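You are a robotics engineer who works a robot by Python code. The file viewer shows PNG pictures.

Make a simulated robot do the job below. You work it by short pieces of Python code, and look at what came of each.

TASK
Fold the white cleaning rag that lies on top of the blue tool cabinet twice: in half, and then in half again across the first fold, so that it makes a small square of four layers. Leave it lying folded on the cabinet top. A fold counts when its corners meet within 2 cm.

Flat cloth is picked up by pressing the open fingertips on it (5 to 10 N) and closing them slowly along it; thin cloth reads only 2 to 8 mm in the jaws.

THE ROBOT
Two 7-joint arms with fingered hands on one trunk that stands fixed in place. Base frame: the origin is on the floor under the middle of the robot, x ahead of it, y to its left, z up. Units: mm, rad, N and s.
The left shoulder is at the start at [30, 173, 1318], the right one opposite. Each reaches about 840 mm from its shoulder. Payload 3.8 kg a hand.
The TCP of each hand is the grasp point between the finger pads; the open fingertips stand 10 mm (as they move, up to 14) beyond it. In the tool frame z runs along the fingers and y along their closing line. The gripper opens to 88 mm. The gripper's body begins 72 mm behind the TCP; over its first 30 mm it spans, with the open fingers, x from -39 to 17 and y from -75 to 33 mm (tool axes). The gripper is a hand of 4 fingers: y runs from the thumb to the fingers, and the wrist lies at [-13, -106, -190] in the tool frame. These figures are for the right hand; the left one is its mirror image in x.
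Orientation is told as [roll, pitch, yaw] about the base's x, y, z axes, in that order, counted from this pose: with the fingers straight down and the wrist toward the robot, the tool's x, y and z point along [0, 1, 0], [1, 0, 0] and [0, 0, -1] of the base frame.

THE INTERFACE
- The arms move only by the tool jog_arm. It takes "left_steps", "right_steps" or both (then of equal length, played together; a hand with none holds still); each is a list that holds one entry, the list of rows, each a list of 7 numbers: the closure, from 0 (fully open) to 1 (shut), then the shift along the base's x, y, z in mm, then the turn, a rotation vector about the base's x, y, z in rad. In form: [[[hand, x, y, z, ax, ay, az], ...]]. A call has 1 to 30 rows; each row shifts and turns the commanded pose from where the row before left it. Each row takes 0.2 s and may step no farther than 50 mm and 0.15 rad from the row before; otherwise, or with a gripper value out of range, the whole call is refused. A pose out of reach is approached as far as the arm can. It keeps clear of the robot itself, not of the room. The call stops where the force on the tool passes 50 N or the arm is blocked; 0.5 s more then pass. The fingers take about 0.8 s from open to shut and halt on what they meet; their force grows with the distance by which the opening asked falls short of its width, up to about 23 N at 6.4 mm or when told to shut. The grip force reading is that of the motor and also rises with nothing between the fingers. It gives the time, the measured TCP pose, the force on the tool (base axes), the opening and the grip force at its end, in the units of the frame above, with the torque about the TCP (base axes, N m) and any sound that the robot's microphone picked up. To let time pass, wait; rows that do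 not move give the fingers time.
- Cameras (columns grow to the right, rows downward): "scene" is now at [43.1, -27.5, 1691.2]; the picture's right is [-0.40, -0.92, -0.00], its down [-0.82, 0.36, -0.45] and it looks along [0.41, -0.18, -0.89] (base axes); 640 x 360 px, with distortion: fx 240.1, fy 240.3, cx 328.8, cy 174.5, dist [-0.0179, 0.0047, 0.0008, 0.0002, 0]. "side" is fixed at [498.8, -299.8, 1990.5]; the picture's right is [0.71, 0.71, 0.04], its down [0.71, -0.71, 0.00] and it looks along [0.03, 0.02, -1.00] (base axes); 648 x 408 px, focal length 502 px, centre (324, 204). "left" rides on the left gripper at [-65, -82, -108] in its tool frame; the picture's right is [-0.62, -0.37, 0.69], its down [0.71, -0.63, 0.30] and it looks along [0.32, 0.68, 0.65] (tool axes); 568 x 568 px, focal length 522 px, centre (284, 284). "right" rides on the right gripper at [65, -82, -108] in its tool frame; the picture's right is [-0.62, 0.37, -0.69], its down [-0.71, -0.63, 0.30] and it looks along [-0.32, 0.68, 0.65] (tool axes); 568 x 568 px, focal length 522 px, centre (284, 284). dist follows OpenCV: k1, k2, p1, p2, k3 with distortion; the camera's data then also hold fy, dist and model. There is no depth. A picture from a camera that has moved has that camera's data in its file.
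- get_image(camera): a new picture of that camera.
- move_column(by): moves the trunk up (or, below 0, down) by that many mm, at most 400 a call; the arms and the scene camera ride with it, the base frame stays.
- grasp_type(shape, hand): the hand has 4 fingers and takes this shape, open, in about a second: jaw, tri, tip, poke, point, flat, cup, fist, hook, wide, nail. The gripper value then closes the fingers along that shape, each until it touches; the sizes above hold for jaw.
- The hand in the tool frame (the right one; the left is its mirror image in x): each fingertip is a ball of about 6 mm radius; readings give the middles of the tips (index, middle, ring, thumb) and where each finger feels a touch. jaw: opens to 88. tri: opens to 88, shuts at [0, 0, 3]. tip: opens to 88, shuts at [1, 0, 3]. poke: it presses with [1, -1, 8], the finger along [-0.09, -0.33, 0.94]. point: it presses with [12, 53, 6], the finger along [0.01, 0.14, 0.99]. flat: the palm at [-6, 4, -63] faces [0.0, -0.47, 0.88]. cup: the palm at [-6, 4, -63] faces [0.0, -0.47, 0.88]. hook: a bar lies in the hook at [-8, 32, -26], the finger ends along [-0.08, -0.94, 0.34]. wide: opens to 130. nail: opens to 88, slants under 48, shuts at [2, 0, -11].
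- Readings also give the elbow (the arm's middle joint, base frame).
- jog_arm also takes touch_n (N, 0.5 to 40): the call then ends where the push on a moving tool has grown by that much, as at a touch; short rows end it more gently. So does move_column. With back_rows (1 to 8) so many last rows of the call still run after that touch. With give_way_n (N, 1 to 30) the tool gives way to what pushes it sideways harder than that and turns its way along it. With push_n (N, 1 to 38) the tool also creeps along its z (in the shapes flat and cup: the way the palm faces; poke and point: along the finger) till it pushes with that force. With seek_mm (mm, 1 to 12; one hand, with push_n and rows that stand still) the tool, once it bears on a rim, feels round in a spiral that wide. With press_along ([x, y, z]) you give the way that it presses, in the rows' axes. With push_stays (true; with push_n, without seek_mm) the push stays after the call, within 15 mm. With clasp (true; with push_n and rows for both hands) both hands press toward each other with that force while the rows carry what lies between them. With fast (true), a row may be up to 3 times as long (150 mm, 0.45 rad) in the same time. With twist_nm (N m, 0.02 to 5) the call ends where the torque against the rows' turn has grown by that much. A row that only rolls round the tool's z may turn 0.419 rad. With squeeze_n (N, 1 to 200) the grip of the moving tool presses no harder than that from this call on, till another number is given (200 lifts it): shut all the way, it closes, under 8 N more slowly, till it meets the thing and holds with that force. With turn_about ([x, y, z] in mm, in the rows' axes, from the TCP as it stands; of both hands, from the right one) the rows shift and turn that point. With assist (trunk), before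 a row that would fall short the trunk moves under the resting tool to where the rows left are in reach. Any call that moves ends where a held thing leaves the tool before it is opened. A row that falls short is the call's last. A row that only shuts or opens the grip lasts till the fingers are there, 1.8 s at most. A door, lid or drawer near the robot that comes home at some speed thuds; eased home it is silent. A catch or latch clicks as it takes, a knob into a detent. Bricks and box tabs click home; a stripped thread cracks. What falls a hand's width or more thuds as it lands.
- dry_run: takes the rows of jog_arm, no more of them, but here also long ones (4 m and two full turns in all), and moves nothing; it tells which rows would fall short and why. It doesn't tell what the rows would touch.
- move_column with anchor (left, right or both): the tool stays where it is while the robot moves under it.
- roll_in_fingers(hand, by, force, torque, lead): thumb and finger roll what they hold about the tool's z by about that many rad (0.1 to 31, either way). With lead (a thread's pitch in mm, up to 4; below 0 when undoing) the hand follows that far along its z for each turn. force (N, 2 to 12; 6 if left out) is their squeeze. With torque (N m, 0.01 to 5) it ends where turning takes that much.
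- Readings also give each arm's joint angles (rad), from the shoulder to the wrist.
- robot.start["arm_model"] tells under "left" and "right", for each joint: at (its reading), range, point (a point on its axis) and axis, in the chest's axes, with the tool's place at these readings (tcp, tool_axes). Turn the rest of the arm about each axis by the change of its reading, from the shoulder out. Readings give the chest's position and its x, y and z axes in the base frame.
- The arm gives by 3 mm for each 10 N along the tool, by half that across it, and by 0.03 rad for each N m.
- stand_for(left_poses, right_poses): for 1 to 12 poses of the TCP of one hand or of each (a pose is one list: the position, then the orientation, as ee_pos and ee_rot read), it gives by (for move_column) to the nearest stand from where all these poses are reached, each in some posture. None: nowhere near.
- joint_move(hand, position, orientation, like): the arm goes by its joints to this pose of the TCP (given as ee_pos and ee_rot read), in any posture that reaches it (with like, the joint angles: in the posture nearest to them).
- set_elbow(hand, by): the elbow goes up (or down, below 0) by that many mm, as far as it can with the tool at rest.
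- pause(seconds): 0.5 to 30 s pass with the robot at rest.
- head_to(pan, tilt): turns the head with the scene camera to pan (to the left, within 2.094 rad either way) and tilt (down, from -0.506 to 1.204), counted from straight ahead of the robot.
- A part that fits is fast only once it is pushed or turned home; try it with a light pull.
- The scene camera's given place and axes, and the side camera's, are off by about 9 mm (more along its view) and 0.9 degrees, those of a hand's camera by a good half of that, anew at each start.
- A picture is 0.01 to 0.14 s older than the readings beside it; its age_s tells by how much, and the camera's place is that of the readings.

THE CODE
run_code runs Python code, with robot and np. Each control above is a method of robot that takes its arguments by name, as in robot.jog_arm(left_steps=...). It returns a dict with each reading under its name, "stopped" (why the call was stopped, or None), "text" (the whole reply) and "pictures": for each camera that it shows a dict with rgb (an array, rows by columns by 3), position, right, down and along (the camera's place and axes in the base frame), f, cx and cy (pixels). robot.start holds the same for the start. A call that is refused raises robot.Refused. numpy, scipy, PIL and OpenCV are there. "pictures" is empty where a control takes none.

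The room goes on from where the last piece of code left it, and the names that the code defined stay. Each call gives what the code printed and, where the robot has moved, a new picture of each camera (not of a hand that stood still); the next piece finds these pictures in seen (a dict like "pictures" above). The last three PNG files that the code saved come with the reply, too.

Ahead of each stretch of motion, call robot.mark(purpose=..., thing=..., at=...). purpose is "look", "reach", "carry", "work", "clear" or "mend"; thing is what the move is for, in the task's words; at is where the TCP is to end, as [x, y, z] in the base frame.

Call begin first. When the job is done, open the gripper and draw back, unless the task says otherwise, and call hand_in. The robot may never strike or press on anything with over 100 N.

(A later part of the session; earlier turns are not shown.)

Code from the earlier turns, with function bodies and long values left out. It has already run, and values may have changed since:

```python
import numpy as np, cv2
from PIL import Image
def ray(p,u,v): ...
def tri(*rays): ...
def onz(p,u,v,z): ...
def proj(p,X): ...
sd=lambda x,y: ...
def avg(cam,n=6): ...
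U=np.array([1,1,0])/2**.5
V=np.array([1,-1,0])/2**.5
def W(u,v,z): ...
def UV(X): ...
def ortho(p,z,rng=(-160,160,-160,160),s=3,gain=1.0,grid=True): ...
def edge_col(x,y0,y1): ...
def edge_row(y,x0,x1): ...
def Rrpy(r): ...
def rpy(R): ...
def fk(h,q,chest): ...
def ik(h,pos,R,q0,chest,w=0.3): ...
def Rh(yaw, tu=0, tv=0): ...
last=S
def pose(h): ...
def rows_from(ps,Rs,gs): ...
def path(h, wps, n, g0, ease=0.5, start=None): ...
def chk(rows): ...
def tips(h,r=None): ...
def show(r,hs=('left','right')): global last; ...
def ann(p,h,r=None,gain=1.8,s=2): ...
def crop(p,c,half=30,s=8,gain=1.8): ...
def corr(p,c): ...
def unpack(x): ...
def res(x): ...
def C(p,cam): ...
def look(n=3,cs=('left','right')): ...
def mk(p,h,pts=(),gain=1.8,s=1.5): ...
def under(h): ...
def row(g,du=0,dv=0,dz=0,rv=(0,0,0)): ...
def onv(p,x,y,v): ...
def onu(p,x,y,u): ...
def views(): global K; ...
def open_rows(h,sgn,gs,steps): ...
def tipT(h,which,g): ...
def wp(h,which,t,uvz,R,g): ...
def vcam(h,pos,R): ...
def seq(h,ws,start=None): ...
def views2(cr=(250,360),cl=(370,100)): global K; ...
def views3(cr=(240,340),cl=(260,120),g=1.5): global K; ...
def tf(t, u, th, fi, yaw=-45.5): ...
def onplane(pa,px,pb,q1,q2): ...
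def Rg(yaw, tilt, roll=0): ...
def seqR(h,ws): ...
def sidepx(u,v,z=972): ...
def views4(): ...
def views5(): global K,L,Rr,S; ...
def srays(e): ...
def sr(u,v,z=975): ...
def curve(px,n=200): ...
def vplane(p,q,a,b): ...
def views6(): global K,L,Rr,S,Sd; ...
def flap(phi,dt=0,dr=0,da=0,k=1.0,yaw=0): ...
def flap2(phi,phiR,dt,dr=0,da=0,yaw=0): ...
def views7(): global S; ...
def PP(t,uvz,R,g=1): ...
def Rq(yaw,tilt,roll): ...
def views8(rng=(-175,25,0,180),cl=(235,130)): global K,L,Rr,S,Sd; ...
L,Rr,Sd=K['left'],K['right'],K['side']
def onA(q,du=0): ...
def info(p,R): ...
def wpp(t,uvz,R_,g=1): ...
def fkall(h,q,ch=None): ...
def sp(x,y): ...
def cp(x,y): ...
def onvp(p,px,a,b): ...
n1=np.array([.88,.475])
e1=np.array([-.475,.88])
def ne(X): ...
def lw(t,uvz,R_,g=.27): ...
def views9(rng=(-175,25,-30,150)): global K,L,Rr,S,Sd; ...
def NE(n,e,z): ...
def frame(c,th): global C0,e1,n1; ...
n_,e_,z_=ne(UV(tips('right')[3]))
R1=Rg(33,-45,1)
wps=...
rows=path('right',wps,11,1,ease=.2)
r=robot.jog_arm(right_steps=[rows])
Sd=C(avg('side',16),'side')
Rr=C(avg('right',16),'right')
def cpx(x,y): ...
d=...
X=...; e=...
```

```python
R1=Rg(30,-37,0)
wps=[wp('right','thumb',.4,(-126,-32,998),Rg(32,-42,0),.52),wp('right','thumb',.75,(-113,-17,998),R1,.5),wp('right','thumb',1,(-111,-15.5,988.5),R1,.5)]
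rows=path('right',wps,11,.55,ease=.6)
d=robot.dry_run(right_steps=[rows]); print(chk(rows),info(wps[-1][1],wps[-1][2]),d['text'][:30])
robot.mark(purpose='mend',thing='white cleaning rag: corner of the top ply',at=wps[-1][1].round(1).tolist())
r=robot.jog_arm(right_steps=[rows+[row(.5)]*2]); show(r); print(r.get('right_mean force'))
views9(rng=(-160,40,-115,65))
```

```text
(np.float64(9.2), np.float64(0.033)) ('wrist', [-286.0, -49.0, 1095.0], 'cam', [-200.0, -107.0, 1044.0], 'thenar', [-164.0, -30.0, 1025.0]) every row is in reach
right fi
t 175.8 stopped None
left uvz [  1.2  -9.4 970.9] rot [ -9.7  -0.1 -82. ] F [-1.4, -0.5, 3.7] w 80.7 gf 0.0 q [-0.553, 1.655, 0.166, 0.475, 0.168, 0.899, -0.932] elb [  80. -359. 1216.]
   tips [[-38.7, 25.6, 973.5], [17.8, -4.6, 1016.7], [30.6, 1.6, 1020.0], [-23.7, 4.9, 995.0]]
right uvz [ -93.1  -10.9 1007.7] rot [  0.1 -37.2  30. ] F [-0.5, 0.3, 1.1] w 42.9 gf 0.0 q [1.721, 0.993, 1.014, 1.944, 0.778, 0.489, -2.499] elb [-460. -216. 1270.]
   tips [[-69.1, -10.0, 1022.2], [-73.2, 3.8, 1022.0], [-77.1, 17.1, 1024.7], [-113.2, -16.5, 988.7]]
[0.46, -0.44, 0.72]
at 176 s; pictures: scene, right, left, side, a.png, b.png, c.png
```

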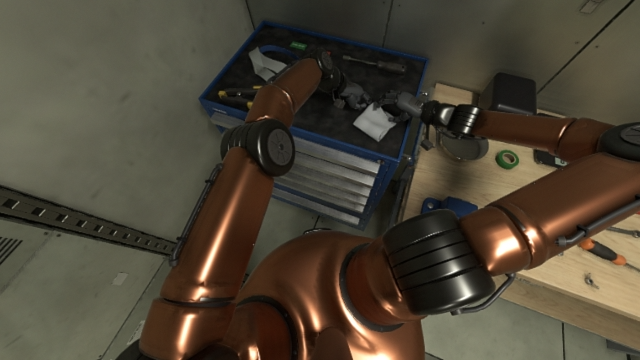

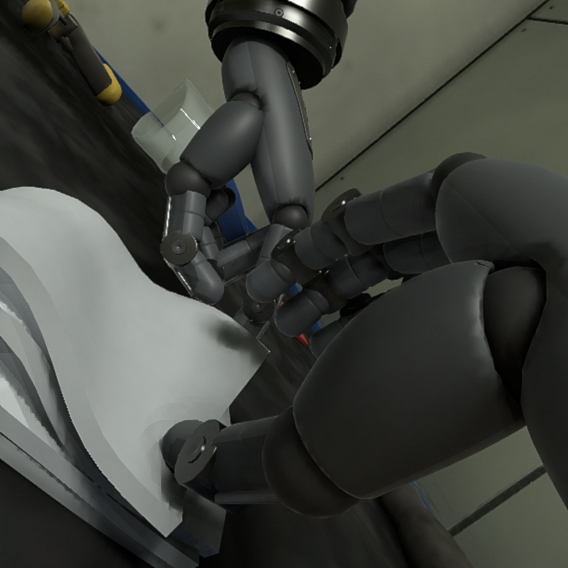

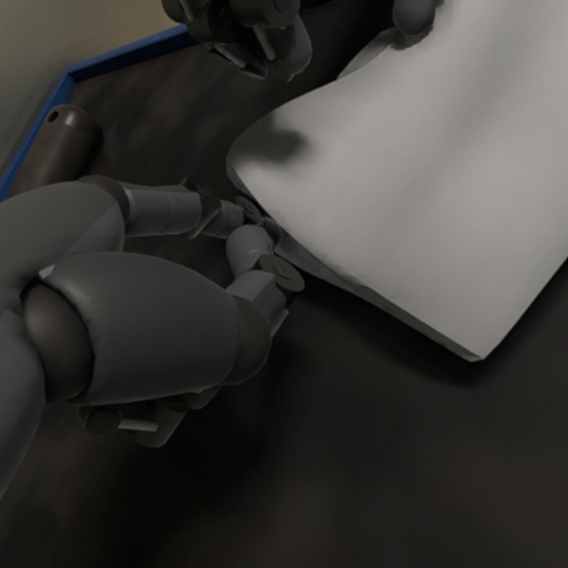

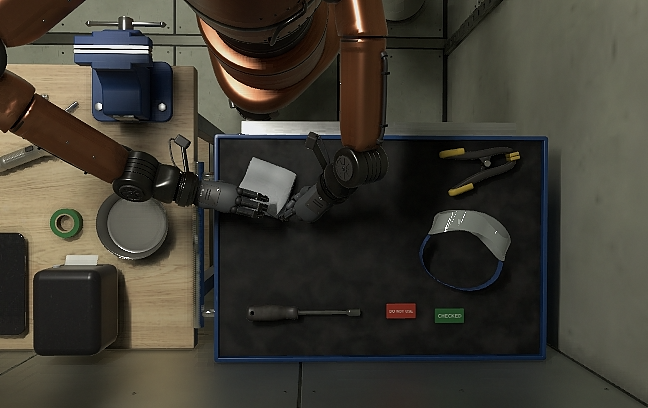

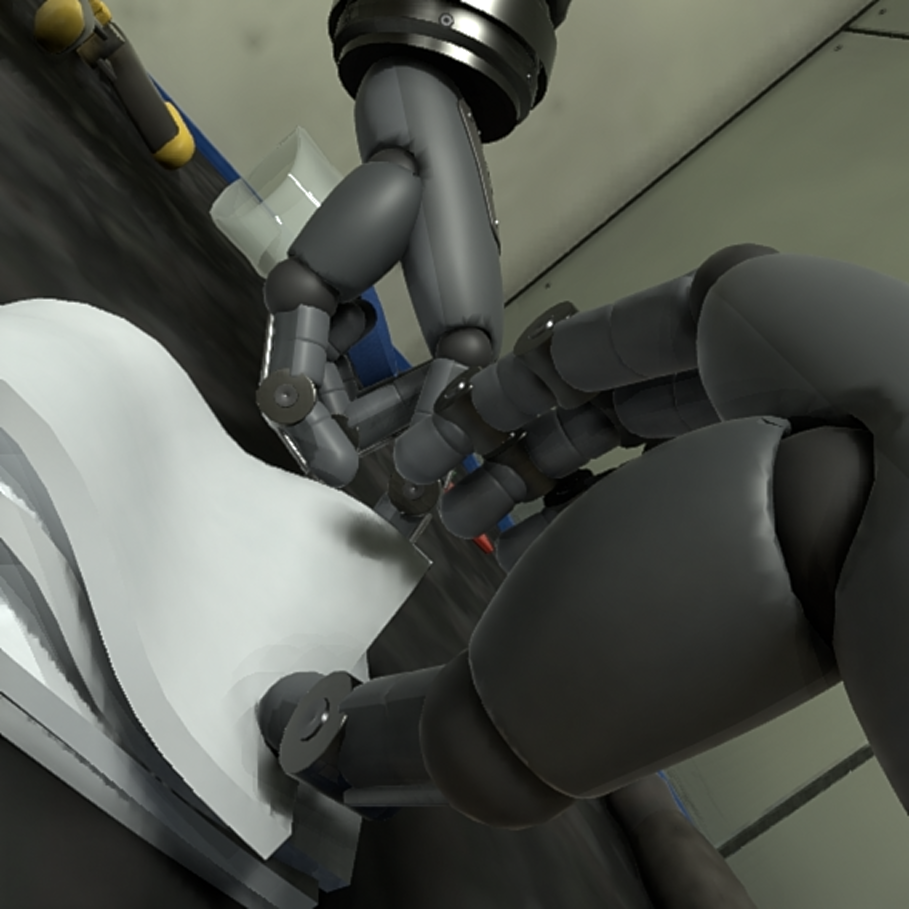

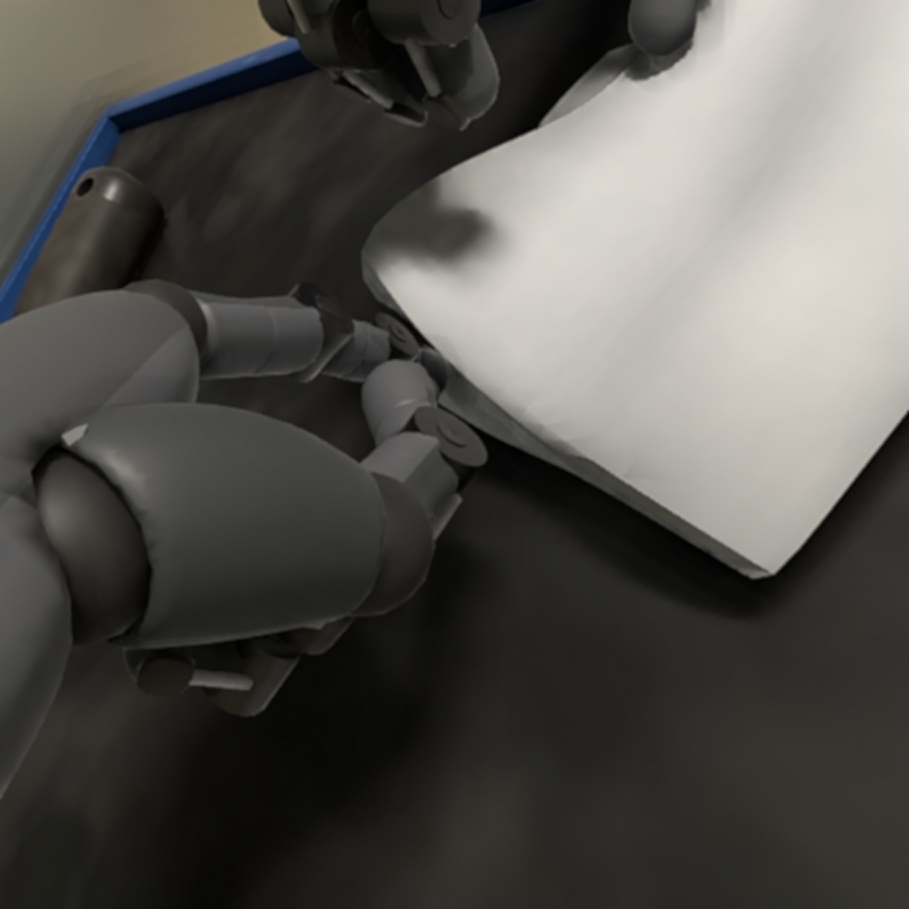

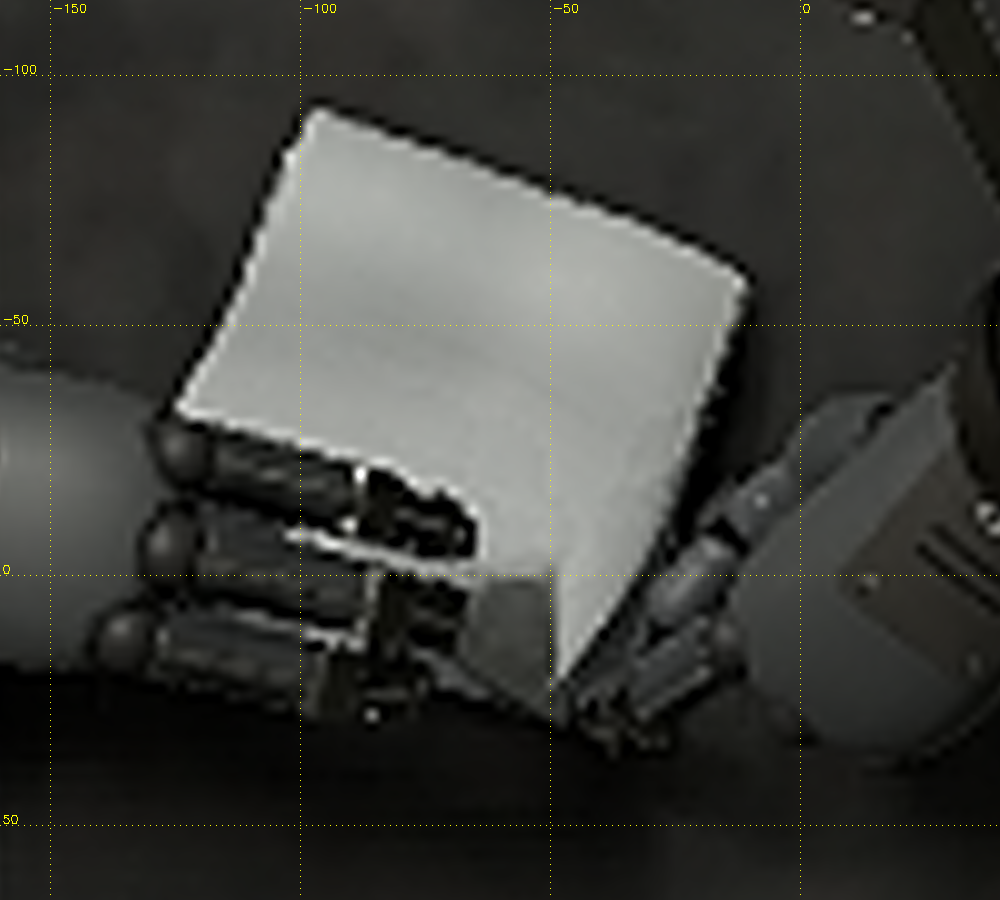

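```python
Rr0=Rr; Sd0=Sd
dv=10*e1+1.5*n1
rows=[row(.5,dv[0]*f,dv[1]*f,0) for f in (.08,.14,.18,.2,.18,.14,.08)]
robot.mark(purpose='mend',thing='white cleaning rag: draw the top ply forward to the corners',at=(pose('right')[0]+dv[0]*U+dv[1]*V).round(1).tolist())
r=robot.jog_arm(right_steps=[rows]); show(r)
views9(rng=(-160,40,-115,65))
Image.fromarray(np.hstack([crop(Rr0,(180,500),68,5,1.8),crop(Rr,(180,500),68,5,1.8)])).save('a.png')
```

```text
t 177.4 stopped None
left uvz [ 6.000e-01 -1.020e+01  9.716e+02] rot [ -9.7  -0.1 -82. ] F [0.0, 0.0, 2.9] w 0.1 gf 0.0 q [-0.553, 1.653, 0.166, 0.476, 0.168, 0.899, -0.932] elb [  80. -359. 1216.]
   tips [[-40.8, 24.4, 973.4], [17.2, -5.4, 1017.4], [30.0, 0.8, 1020.7], [-24.3, 4.1, 995.7]]
right uvz [-9.4700e+01 -1.0000e-01  1.0077e+03] rot [  0.1 -37.2  30. ] F [-0.1, -0.1, 0.4] w 43.1 gf 0.1 q [1.695, 0.988, 0.995, 1.899, 0.766, 0.517, -2.47] elb [-454. -211. 1272.]
   tips [[-70.7, 0.8, 1022.2], [-74.9, 14.6, 1022.0], [-78.8, 27.9, 1024.7], [-115.3, -5.5, 988.0]]
at 177 s; pictures: scene, right, left, side, b.png, c.png, a.png
```

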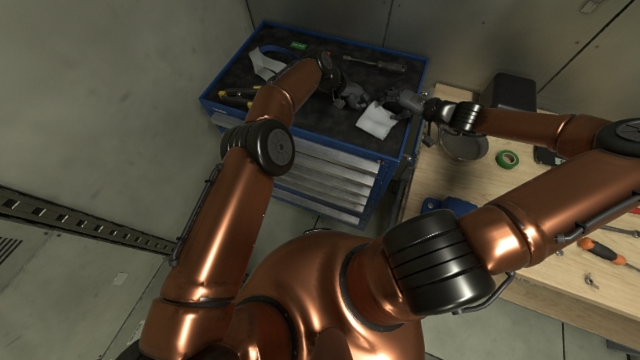

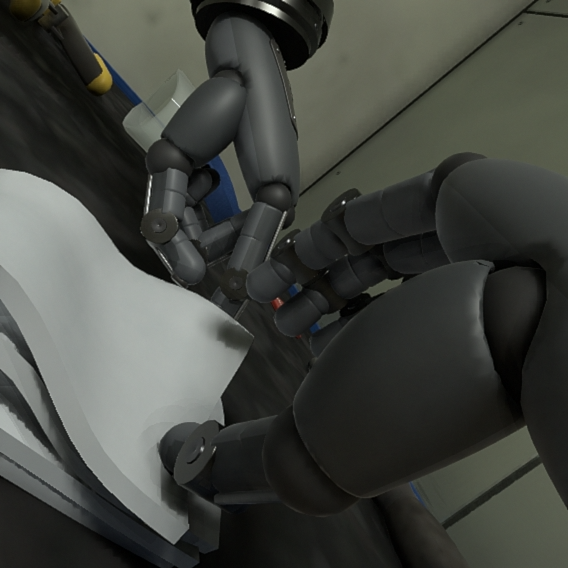

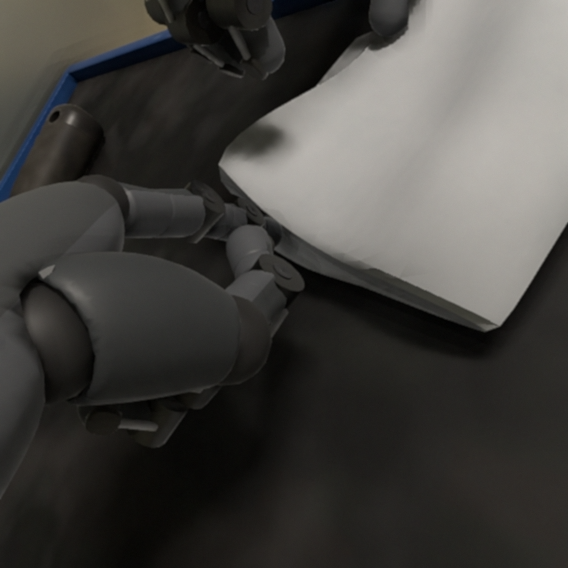

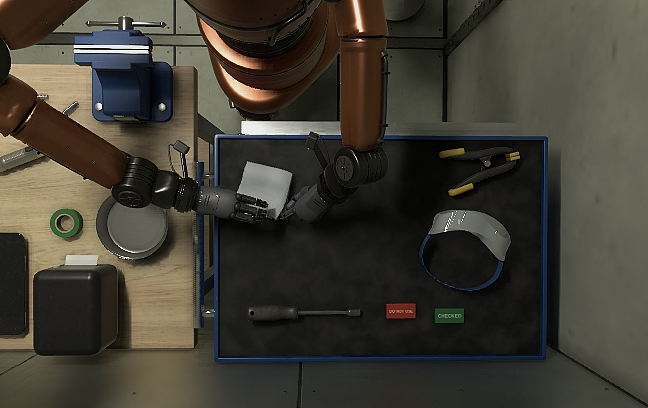

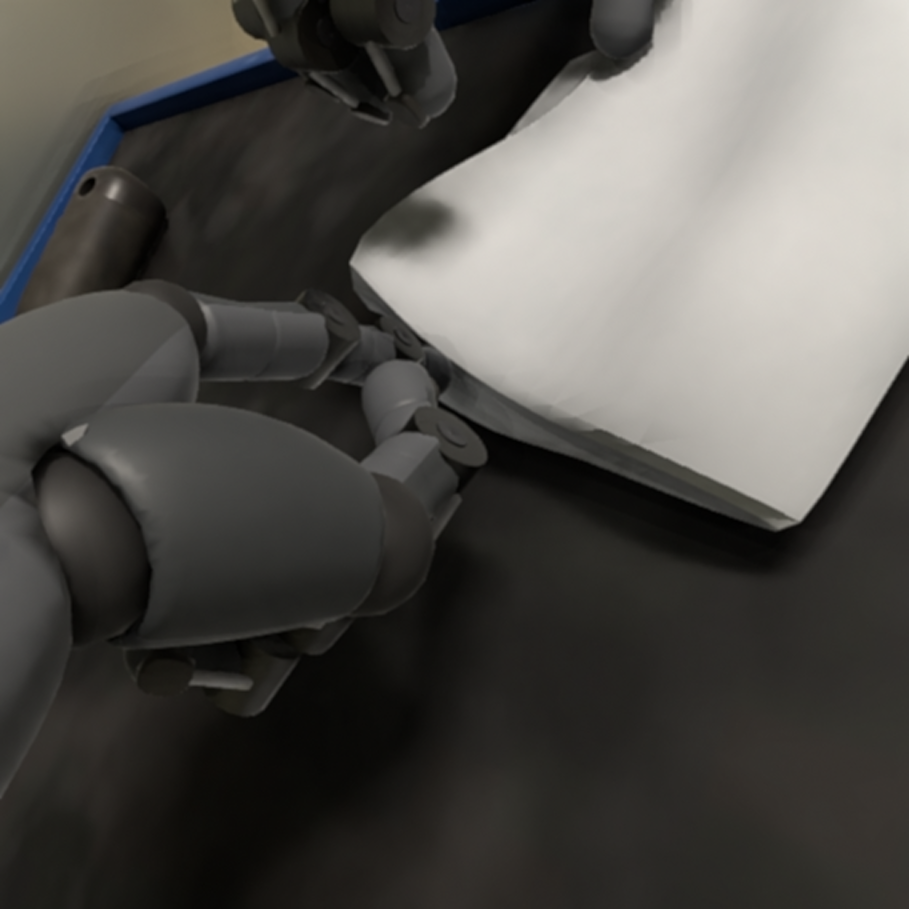

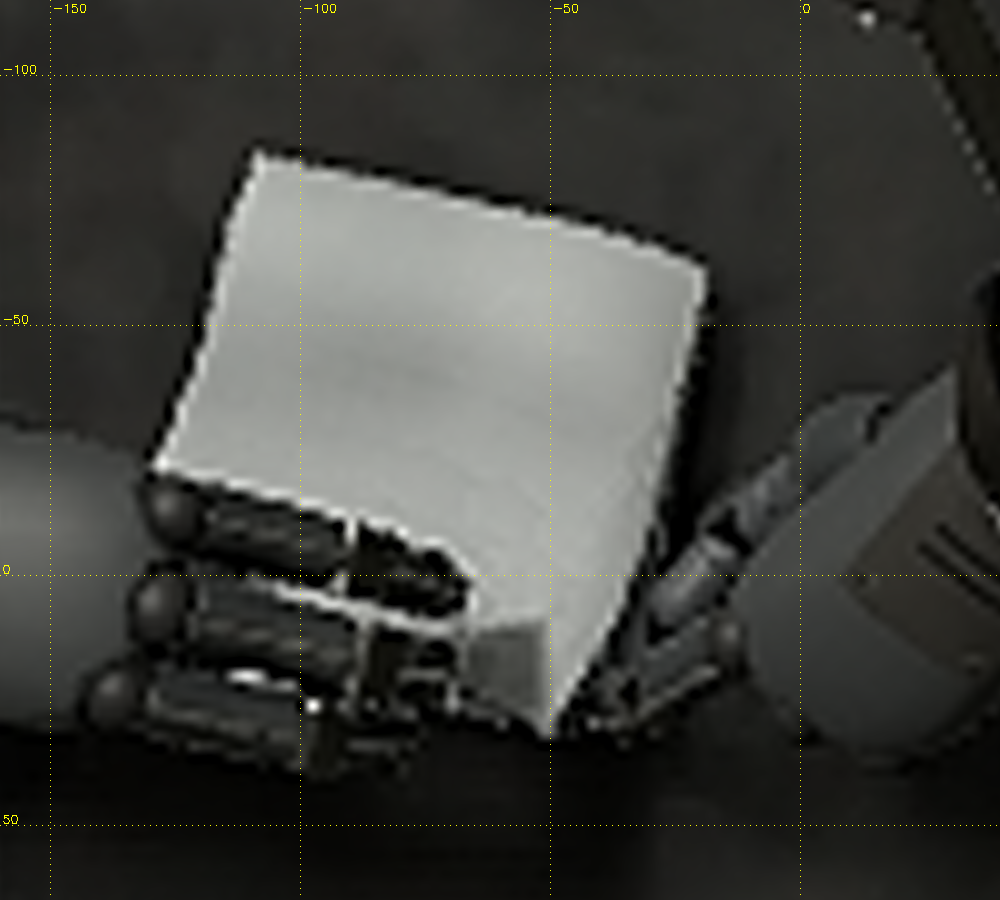

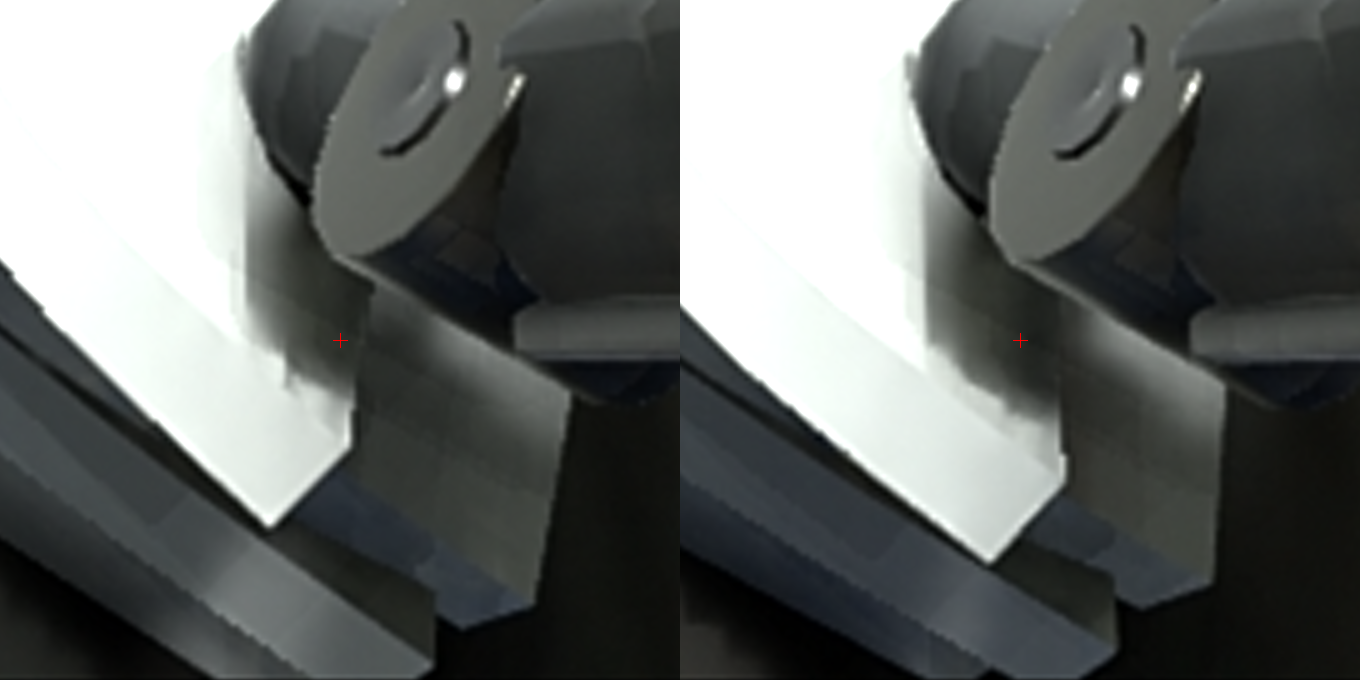

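```python
def c2(x,y): return (112+(x-680)/5,432+y/5)
for nm,p_ in (('A',(1027,522)),('B',(1178,595)),('D',(1090,668)),('Ctop',(992,668))):
    o,d=ray(Rr,*c2(*p_)); print(nm,[UV(o+d*((u-UV(o)[0])/(d@U))).round(1).tolist() for u in (-136,-132,-128,-124,-120)])
def c1(x,y): return (112+x/5,432+y/5)
def rr_(a,b): A_=W(*a); d=W(*b)-A_; return A_,d/np.linalg.norm(d)
for nm,p_,a,b in (('A',(310,487),(-128,-14.2,984.9),(-122,-7.6,982.2)),('B',(497,616),(-128,.9,983.6),(-122,8.4,980.7)),('D',(405,690),(-128,.7,976.5),(-122,8.1,973.2))):
    X,e=tri(ray(Rr0,*c1(*p_)),rr_(a,b)); print('t176',nm,UV(X).round(1),e)
print('C bottom',[UV(onz(Rr,x,y,965.3))[:2].round(1).tolist() for x,y in ((2,476),(80,527),(140,565))])
Image.fromarray(crop(Rr,(110,458),110,5,1.5)).save('a.png')
print(UV(Rr['position']))
```

```text
A [[-136.0, -7.7, 987.7], [-132.0, -3.0, 984.2], [-128.0, 1.7, 980.6], [-124.0, 6.3, 977.0], [-120.0, 11.0, 973.4]]
B [[-136.0, 1.5, 987.8], [-132.0, 6.7, 984.2], [-128.0, 11.9, 980.7], [-124.0, 17.2, 977.1], [-120.0, 22.4, 973.5]]
D [[-136.0, 1.9, 982.6], [-132.0, 7.2, 978.7], [-128.0, 12.4, 974.8], [-124.0, 17.7, 970.9], [-120.0, 22.9, 967.0]]
Ctop [[-136.0, -1.8, 980.6], [-132.0, 3.2, 976.6], [-128.0, 8.2, 972.5], [-124.0, 13.2, 968.5], [-120.0, 18.3, 964.5]]
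t176 A [-137.   -24.1  988.9] [0.0, 0.0]
t176 B [-138.9  -13.4  989. ] [0.4, 0.4]
t176 D [-135.4   -8.8  980.6] [0.2, 0.2]
C bottom [[-117.9, -33.5], [-121.6, -13.1], [-124.6, 4.9]]
[-201.2848489   -83.88111707 1046.30646105]
at 177 s; pictures: a.png
```

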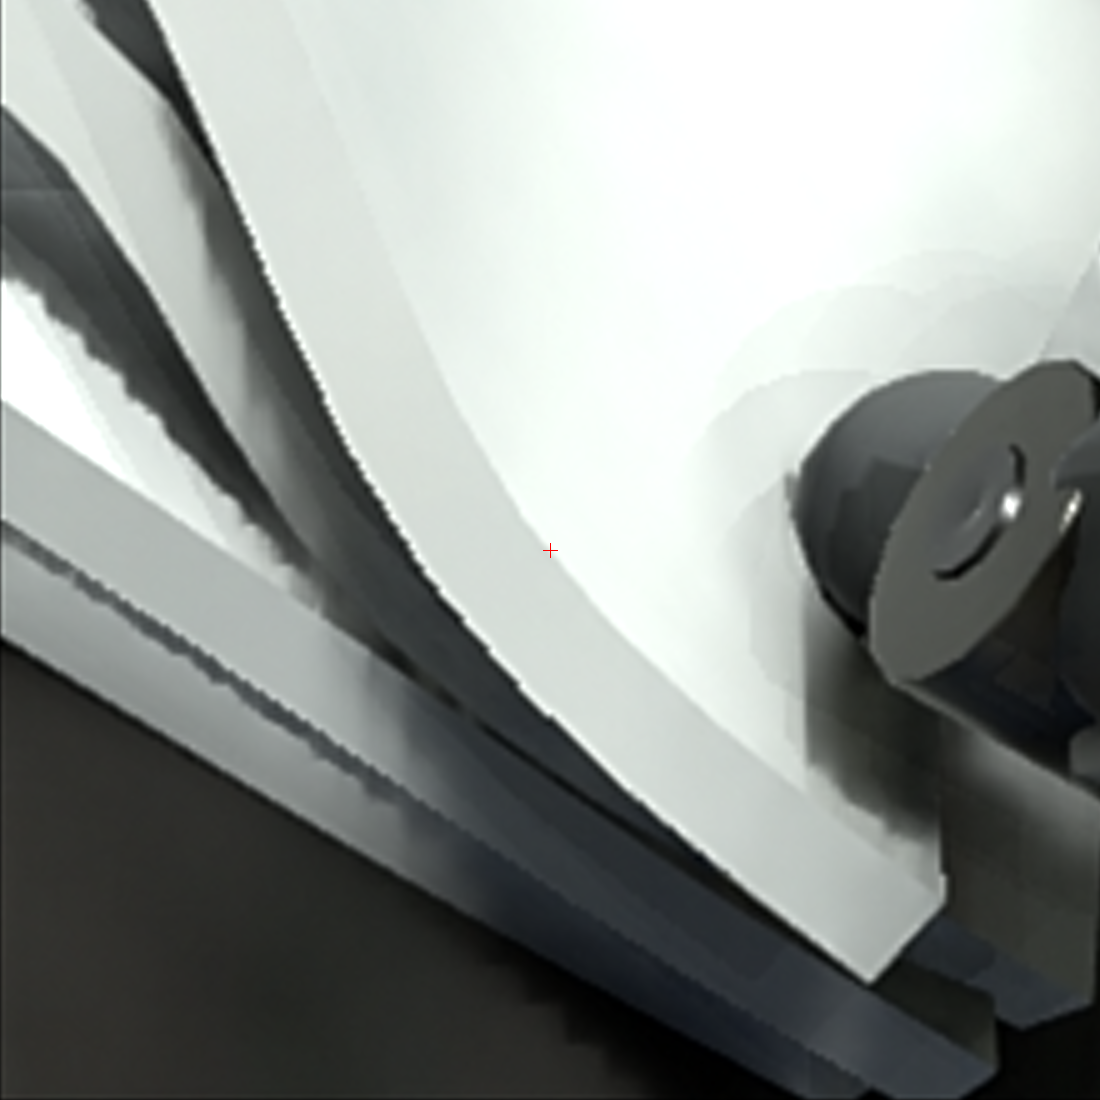

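```python
R1=Rg(32,-34,0)
wps=[wp('right','thumb',.35,(-116,-6,996),Rg(30,-37,0),.5),wp('right','thumb',.8,(-134,-14,997),R1,.5),wp('right','thumb',1,(-139,-16,993),R1,.5)]
rows=path('right',wps,8,.5,ease=.5)
d=robot.dry_run(right_steps=[rows]); print(chk(rows),info(wps[-1][1],wps[-1][2]),d['text'][:30])
robot.mark(purpose='mend',thing='white cleaning rag: corner of the top ply',at=wps[-1][1].round(1).tolist())
r=robot.jog_arm(right_steps=[rows]); show(r)
views9(rng=(-160,40,-115,65))
```

```text
(np.float64(8.3), np.float64(0.022)) ('wrist', [-309.0, -42.0, 1109.0], 'cam', [-228.0, -103.0, 1054.0], 'thenar', [-190.0, -28.0, 1033.0]) every row is in reach
right fi
t 179.6 stopped None
left uvz [ 1.000e-01 -1.020e+01  9.715e+02] rot [ -9.7  -0.1 -82. ] F [-0.6, -0.6, 2.9] w 80.6 gf 0.1 q [-0.553, 1.653, 0.166, 0.475, 0.168, 0.899, -0.932] elb [  80. -359. 1216.]
   tips [[-40.1, 25.8, 973.7], [16.8, -5.4, 1017.3], [29.5, 0.8, 1020.6], [-24.8, 4.1, 995.6]]
right uvz [-116.4  -10.  1009.9] rot [ -0.4 -34.1  31.9] F [0.6, -0.1, -0.8] w 43.7 gf 0.1 q [1.721, 0.909, 0.965, 1.918, 0.728, 0.562, -2.429] elb [-457. -220. 1294.]
   tips [[-91.7, -9.7, 1023.1], [-95.5, 4.2, 1023.0], [-98.8, 17.6, 1025.8], [-138.2, -15.0, 991.4]]
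at 180 s; pictures: scene, right, left, side, a.png, b.png, c.png
```

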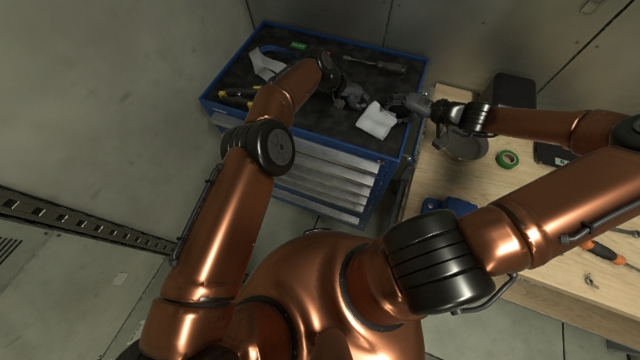

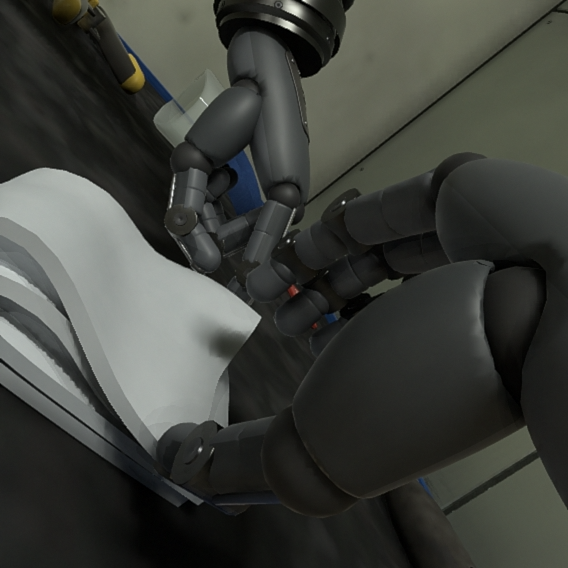

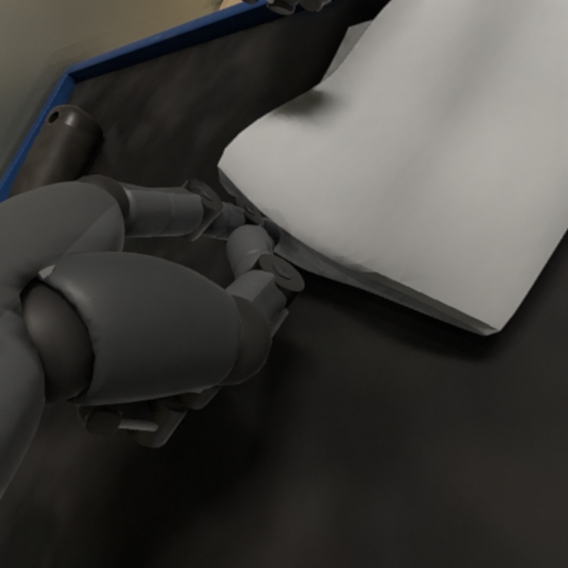

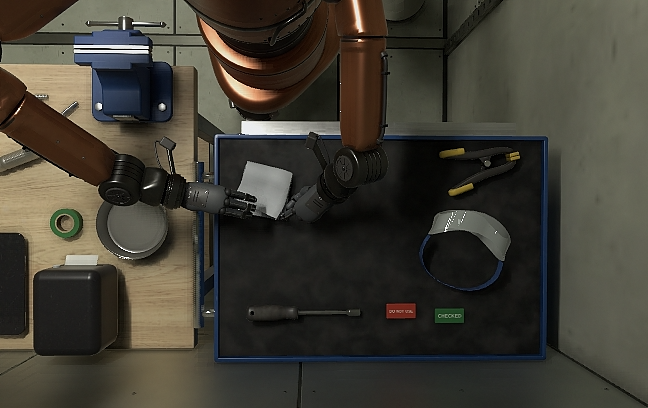

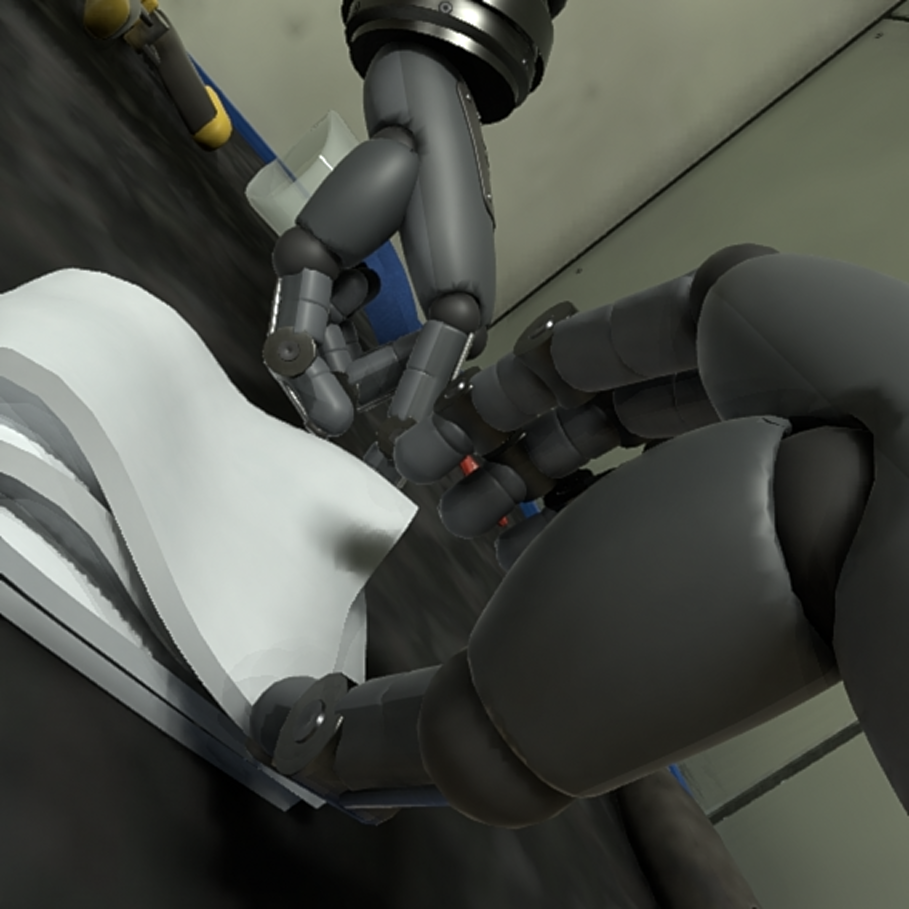

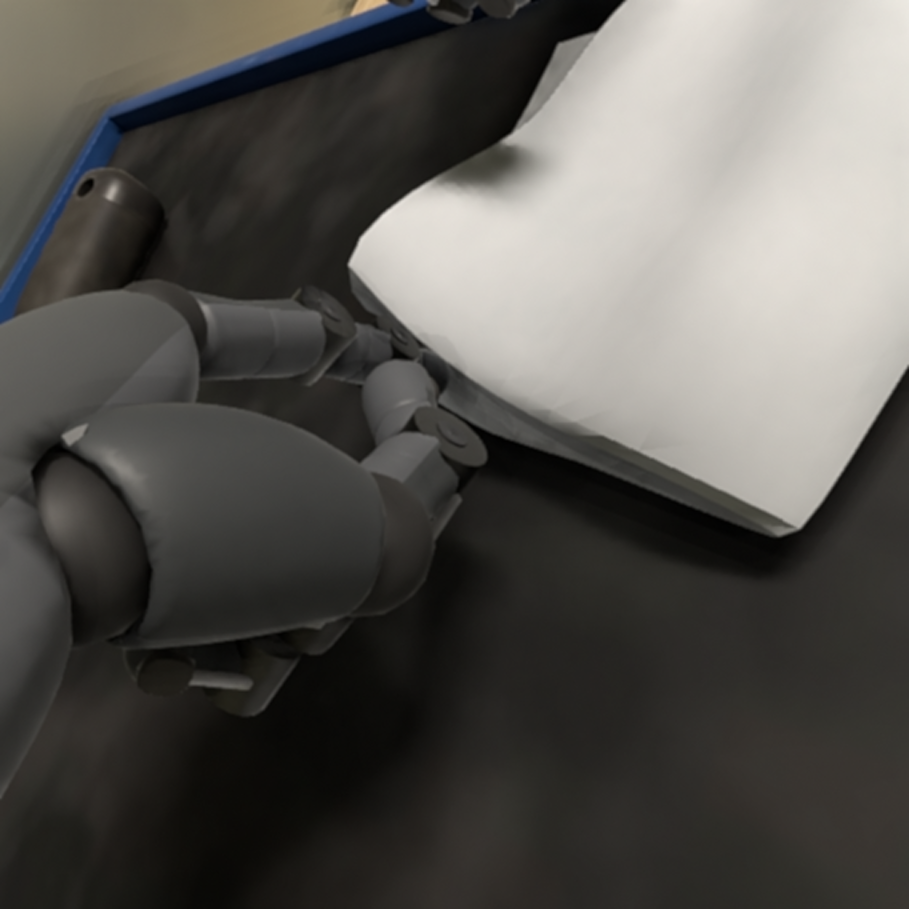

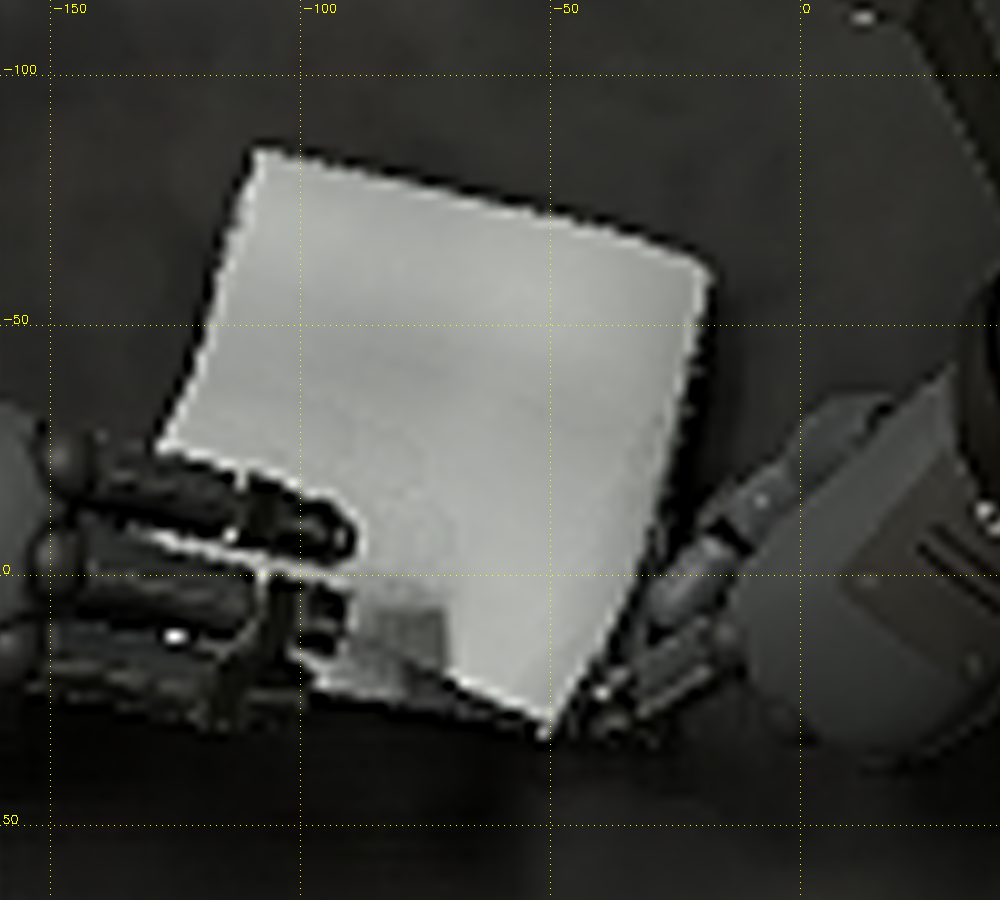

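```python
Sd=C(avg('side',16),'side'); Rr=C(avg('right',16),'right')
Image.fromarray(crop(Rr,(160,455),70,8,1.7)).save('a.png')
Image.fromarray(ortho(Sd,986,rng=(-150,-60,-45,35),s=11,gain=1.4)).save('c.png')
print('C bottom',[UV(onz(Rr,x/1.6,y/1.6,965.3))[:2].round(1).tolist() for x,y in ((3,615),(150,716),(288,810))])
for nm,pts in (('A bottom',[(160,615),(205,685),(245,733)]),('A top',[(180,600),(225,675),(255,712)])):
    print(nm,[onvp(Rr,(x/1.6,y/1.6),(-127.3,-26),(-131,-6)).round(1).tolist() for x,y in pts])
print(proj(Rr,tips('right')[3]))
```

```text
C bottom [[-118.4, -47.8], [-121.3, -19.1], [-124.4, 13.8]]
A bottom [[-125.6, -35.4, 985.1], [-128.0, -22.3, 981.0], [-130.0, -11.6, 979.0]]
A top [[-125.6, -35.4, 989.1], [-128.1, -21.6, 984.5], [-129.6, -13.5, 982.9]]
[182.64397473 450.8823459 ]
at 180 s; pictures: a.png, c.png
```

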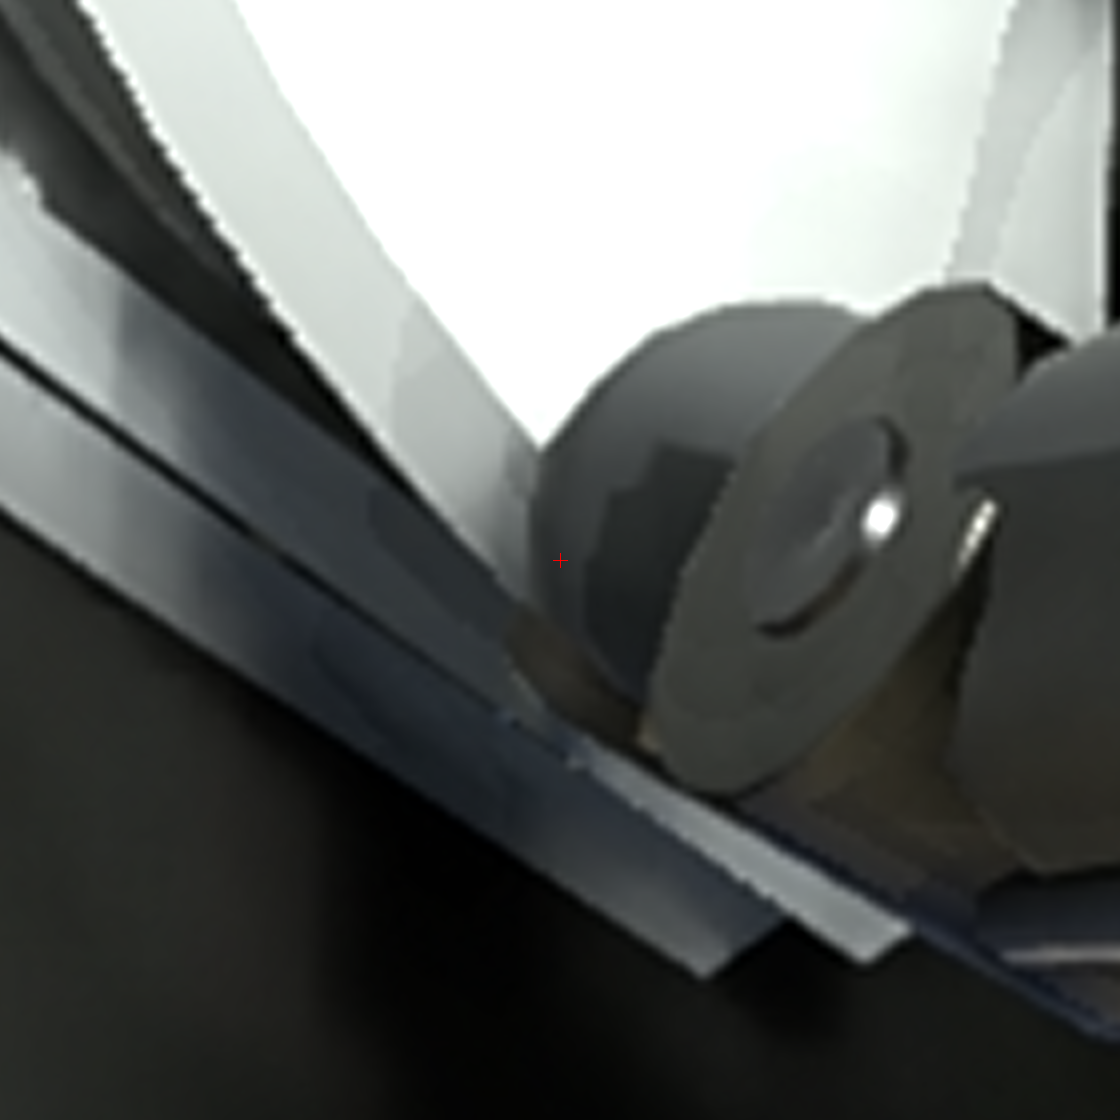

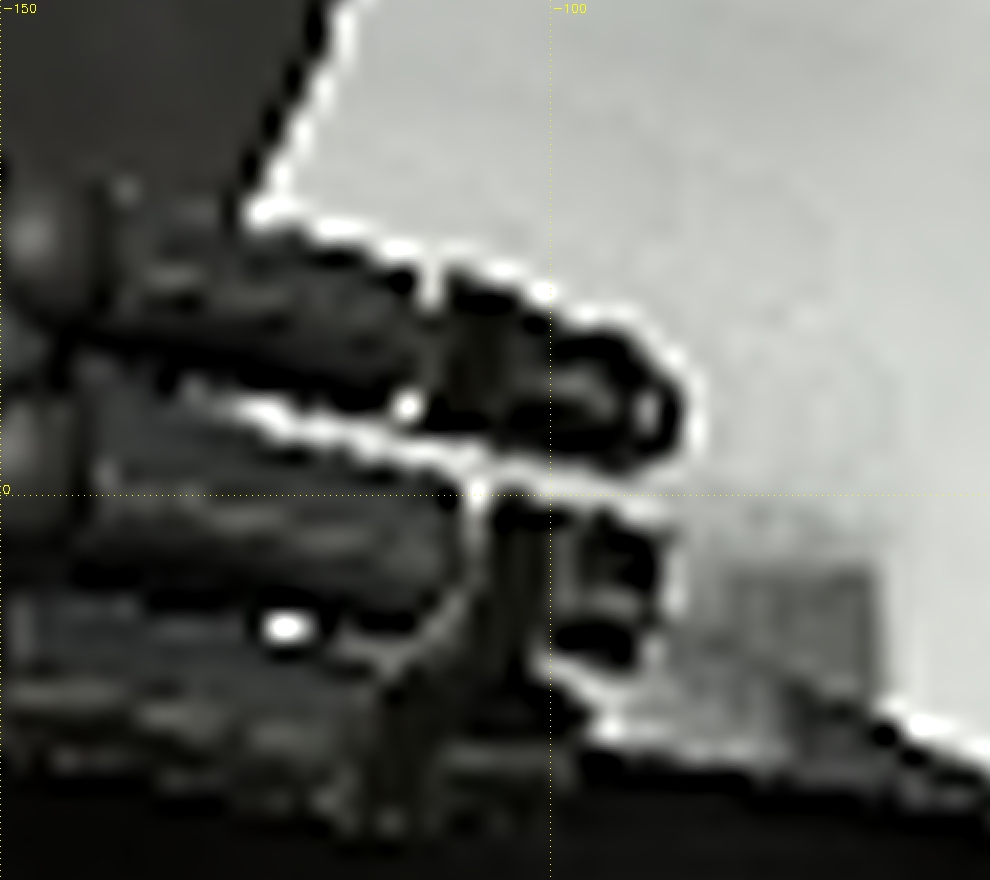

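```python
def wt(t,uvz,R_,g):
    tt=np.array(last['right_fingertips'][3],float); return (t,W(*uvz)-R_@tt,R_,g)
R1=Rg(33,-29,0)
wps=[wt(.3,(-140.5,-12.5,984),Rg(32.5,-31,0),.5),wt(.62,(-138.5,-11,975),R1,.5),wt(1,(-130,-9.5,973.7),R1,.5)]
rows=path('right',wps,10,.5,ease=.3)
d=robot.dry_run(right_steps=[rows]); print(chk(rows),info(wps[-1][1],wps[-1][2]),d['text'][:30])
robot.mark(purpose='mend',thing='white cleaning rag: thumb under the corner of the top ply',at=wps[-1][1].round(1).tolist())
r=robot.jog_arm(right_steps=[rows],touch_n=4); show(r)
views9(rng=(-160,40,-115,65))
Image.fromarray(crop(Rr,(160,430),110,5,1.7)).save('b.png')
```

```text
(np.float64(4.5), np.float64(0.02)) ('wrist', [-290.0, -30.0, 1105.0], 'cam', [-214.0, -94.0, 1045.0], 'thenar', [-178.0, -20.0, 1018.0]) every row is in reach
right fi
t 182.0 stopped None
left uvz [ 2.000e-01 -1.030e+01  9.713e+02] rot [ -9.7  -0.1 -82. ] F [-0.4, 0.3, 4.1] w 80.6 gf 0.0 q [-0.553, 1.653, 0.166, 0.476, 0.168, 0.899, -0.932] elb [  80. -359. 1216.]
   tips [[-41.6, 25.0, 973.7], [16.8, -5.5, 1017.1], [29.6, 0.8, 1020.4], [-24.7, 4.0, 995.4]]
right uvz [-108.6   -4.9  989.6] rot [  0.2 -28.8  33. ] F [-0.1, -0.1, 0.3] w 43.7 gf 0.0 q [1.616, 0.885, 0.885, 1.876, 0.682, 0.529, -2.356] elb [-437. -202. 1299.]
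   tips [[-82.8, -4.9, 1000.5], [-86.2, 9.1, 1000.3], [-89.0, 22.6, 1003.1], [-132.1, -9.8, 973.2]]
at 182 s; pictures: scene, right, side, a.png, c.png, b.png
```

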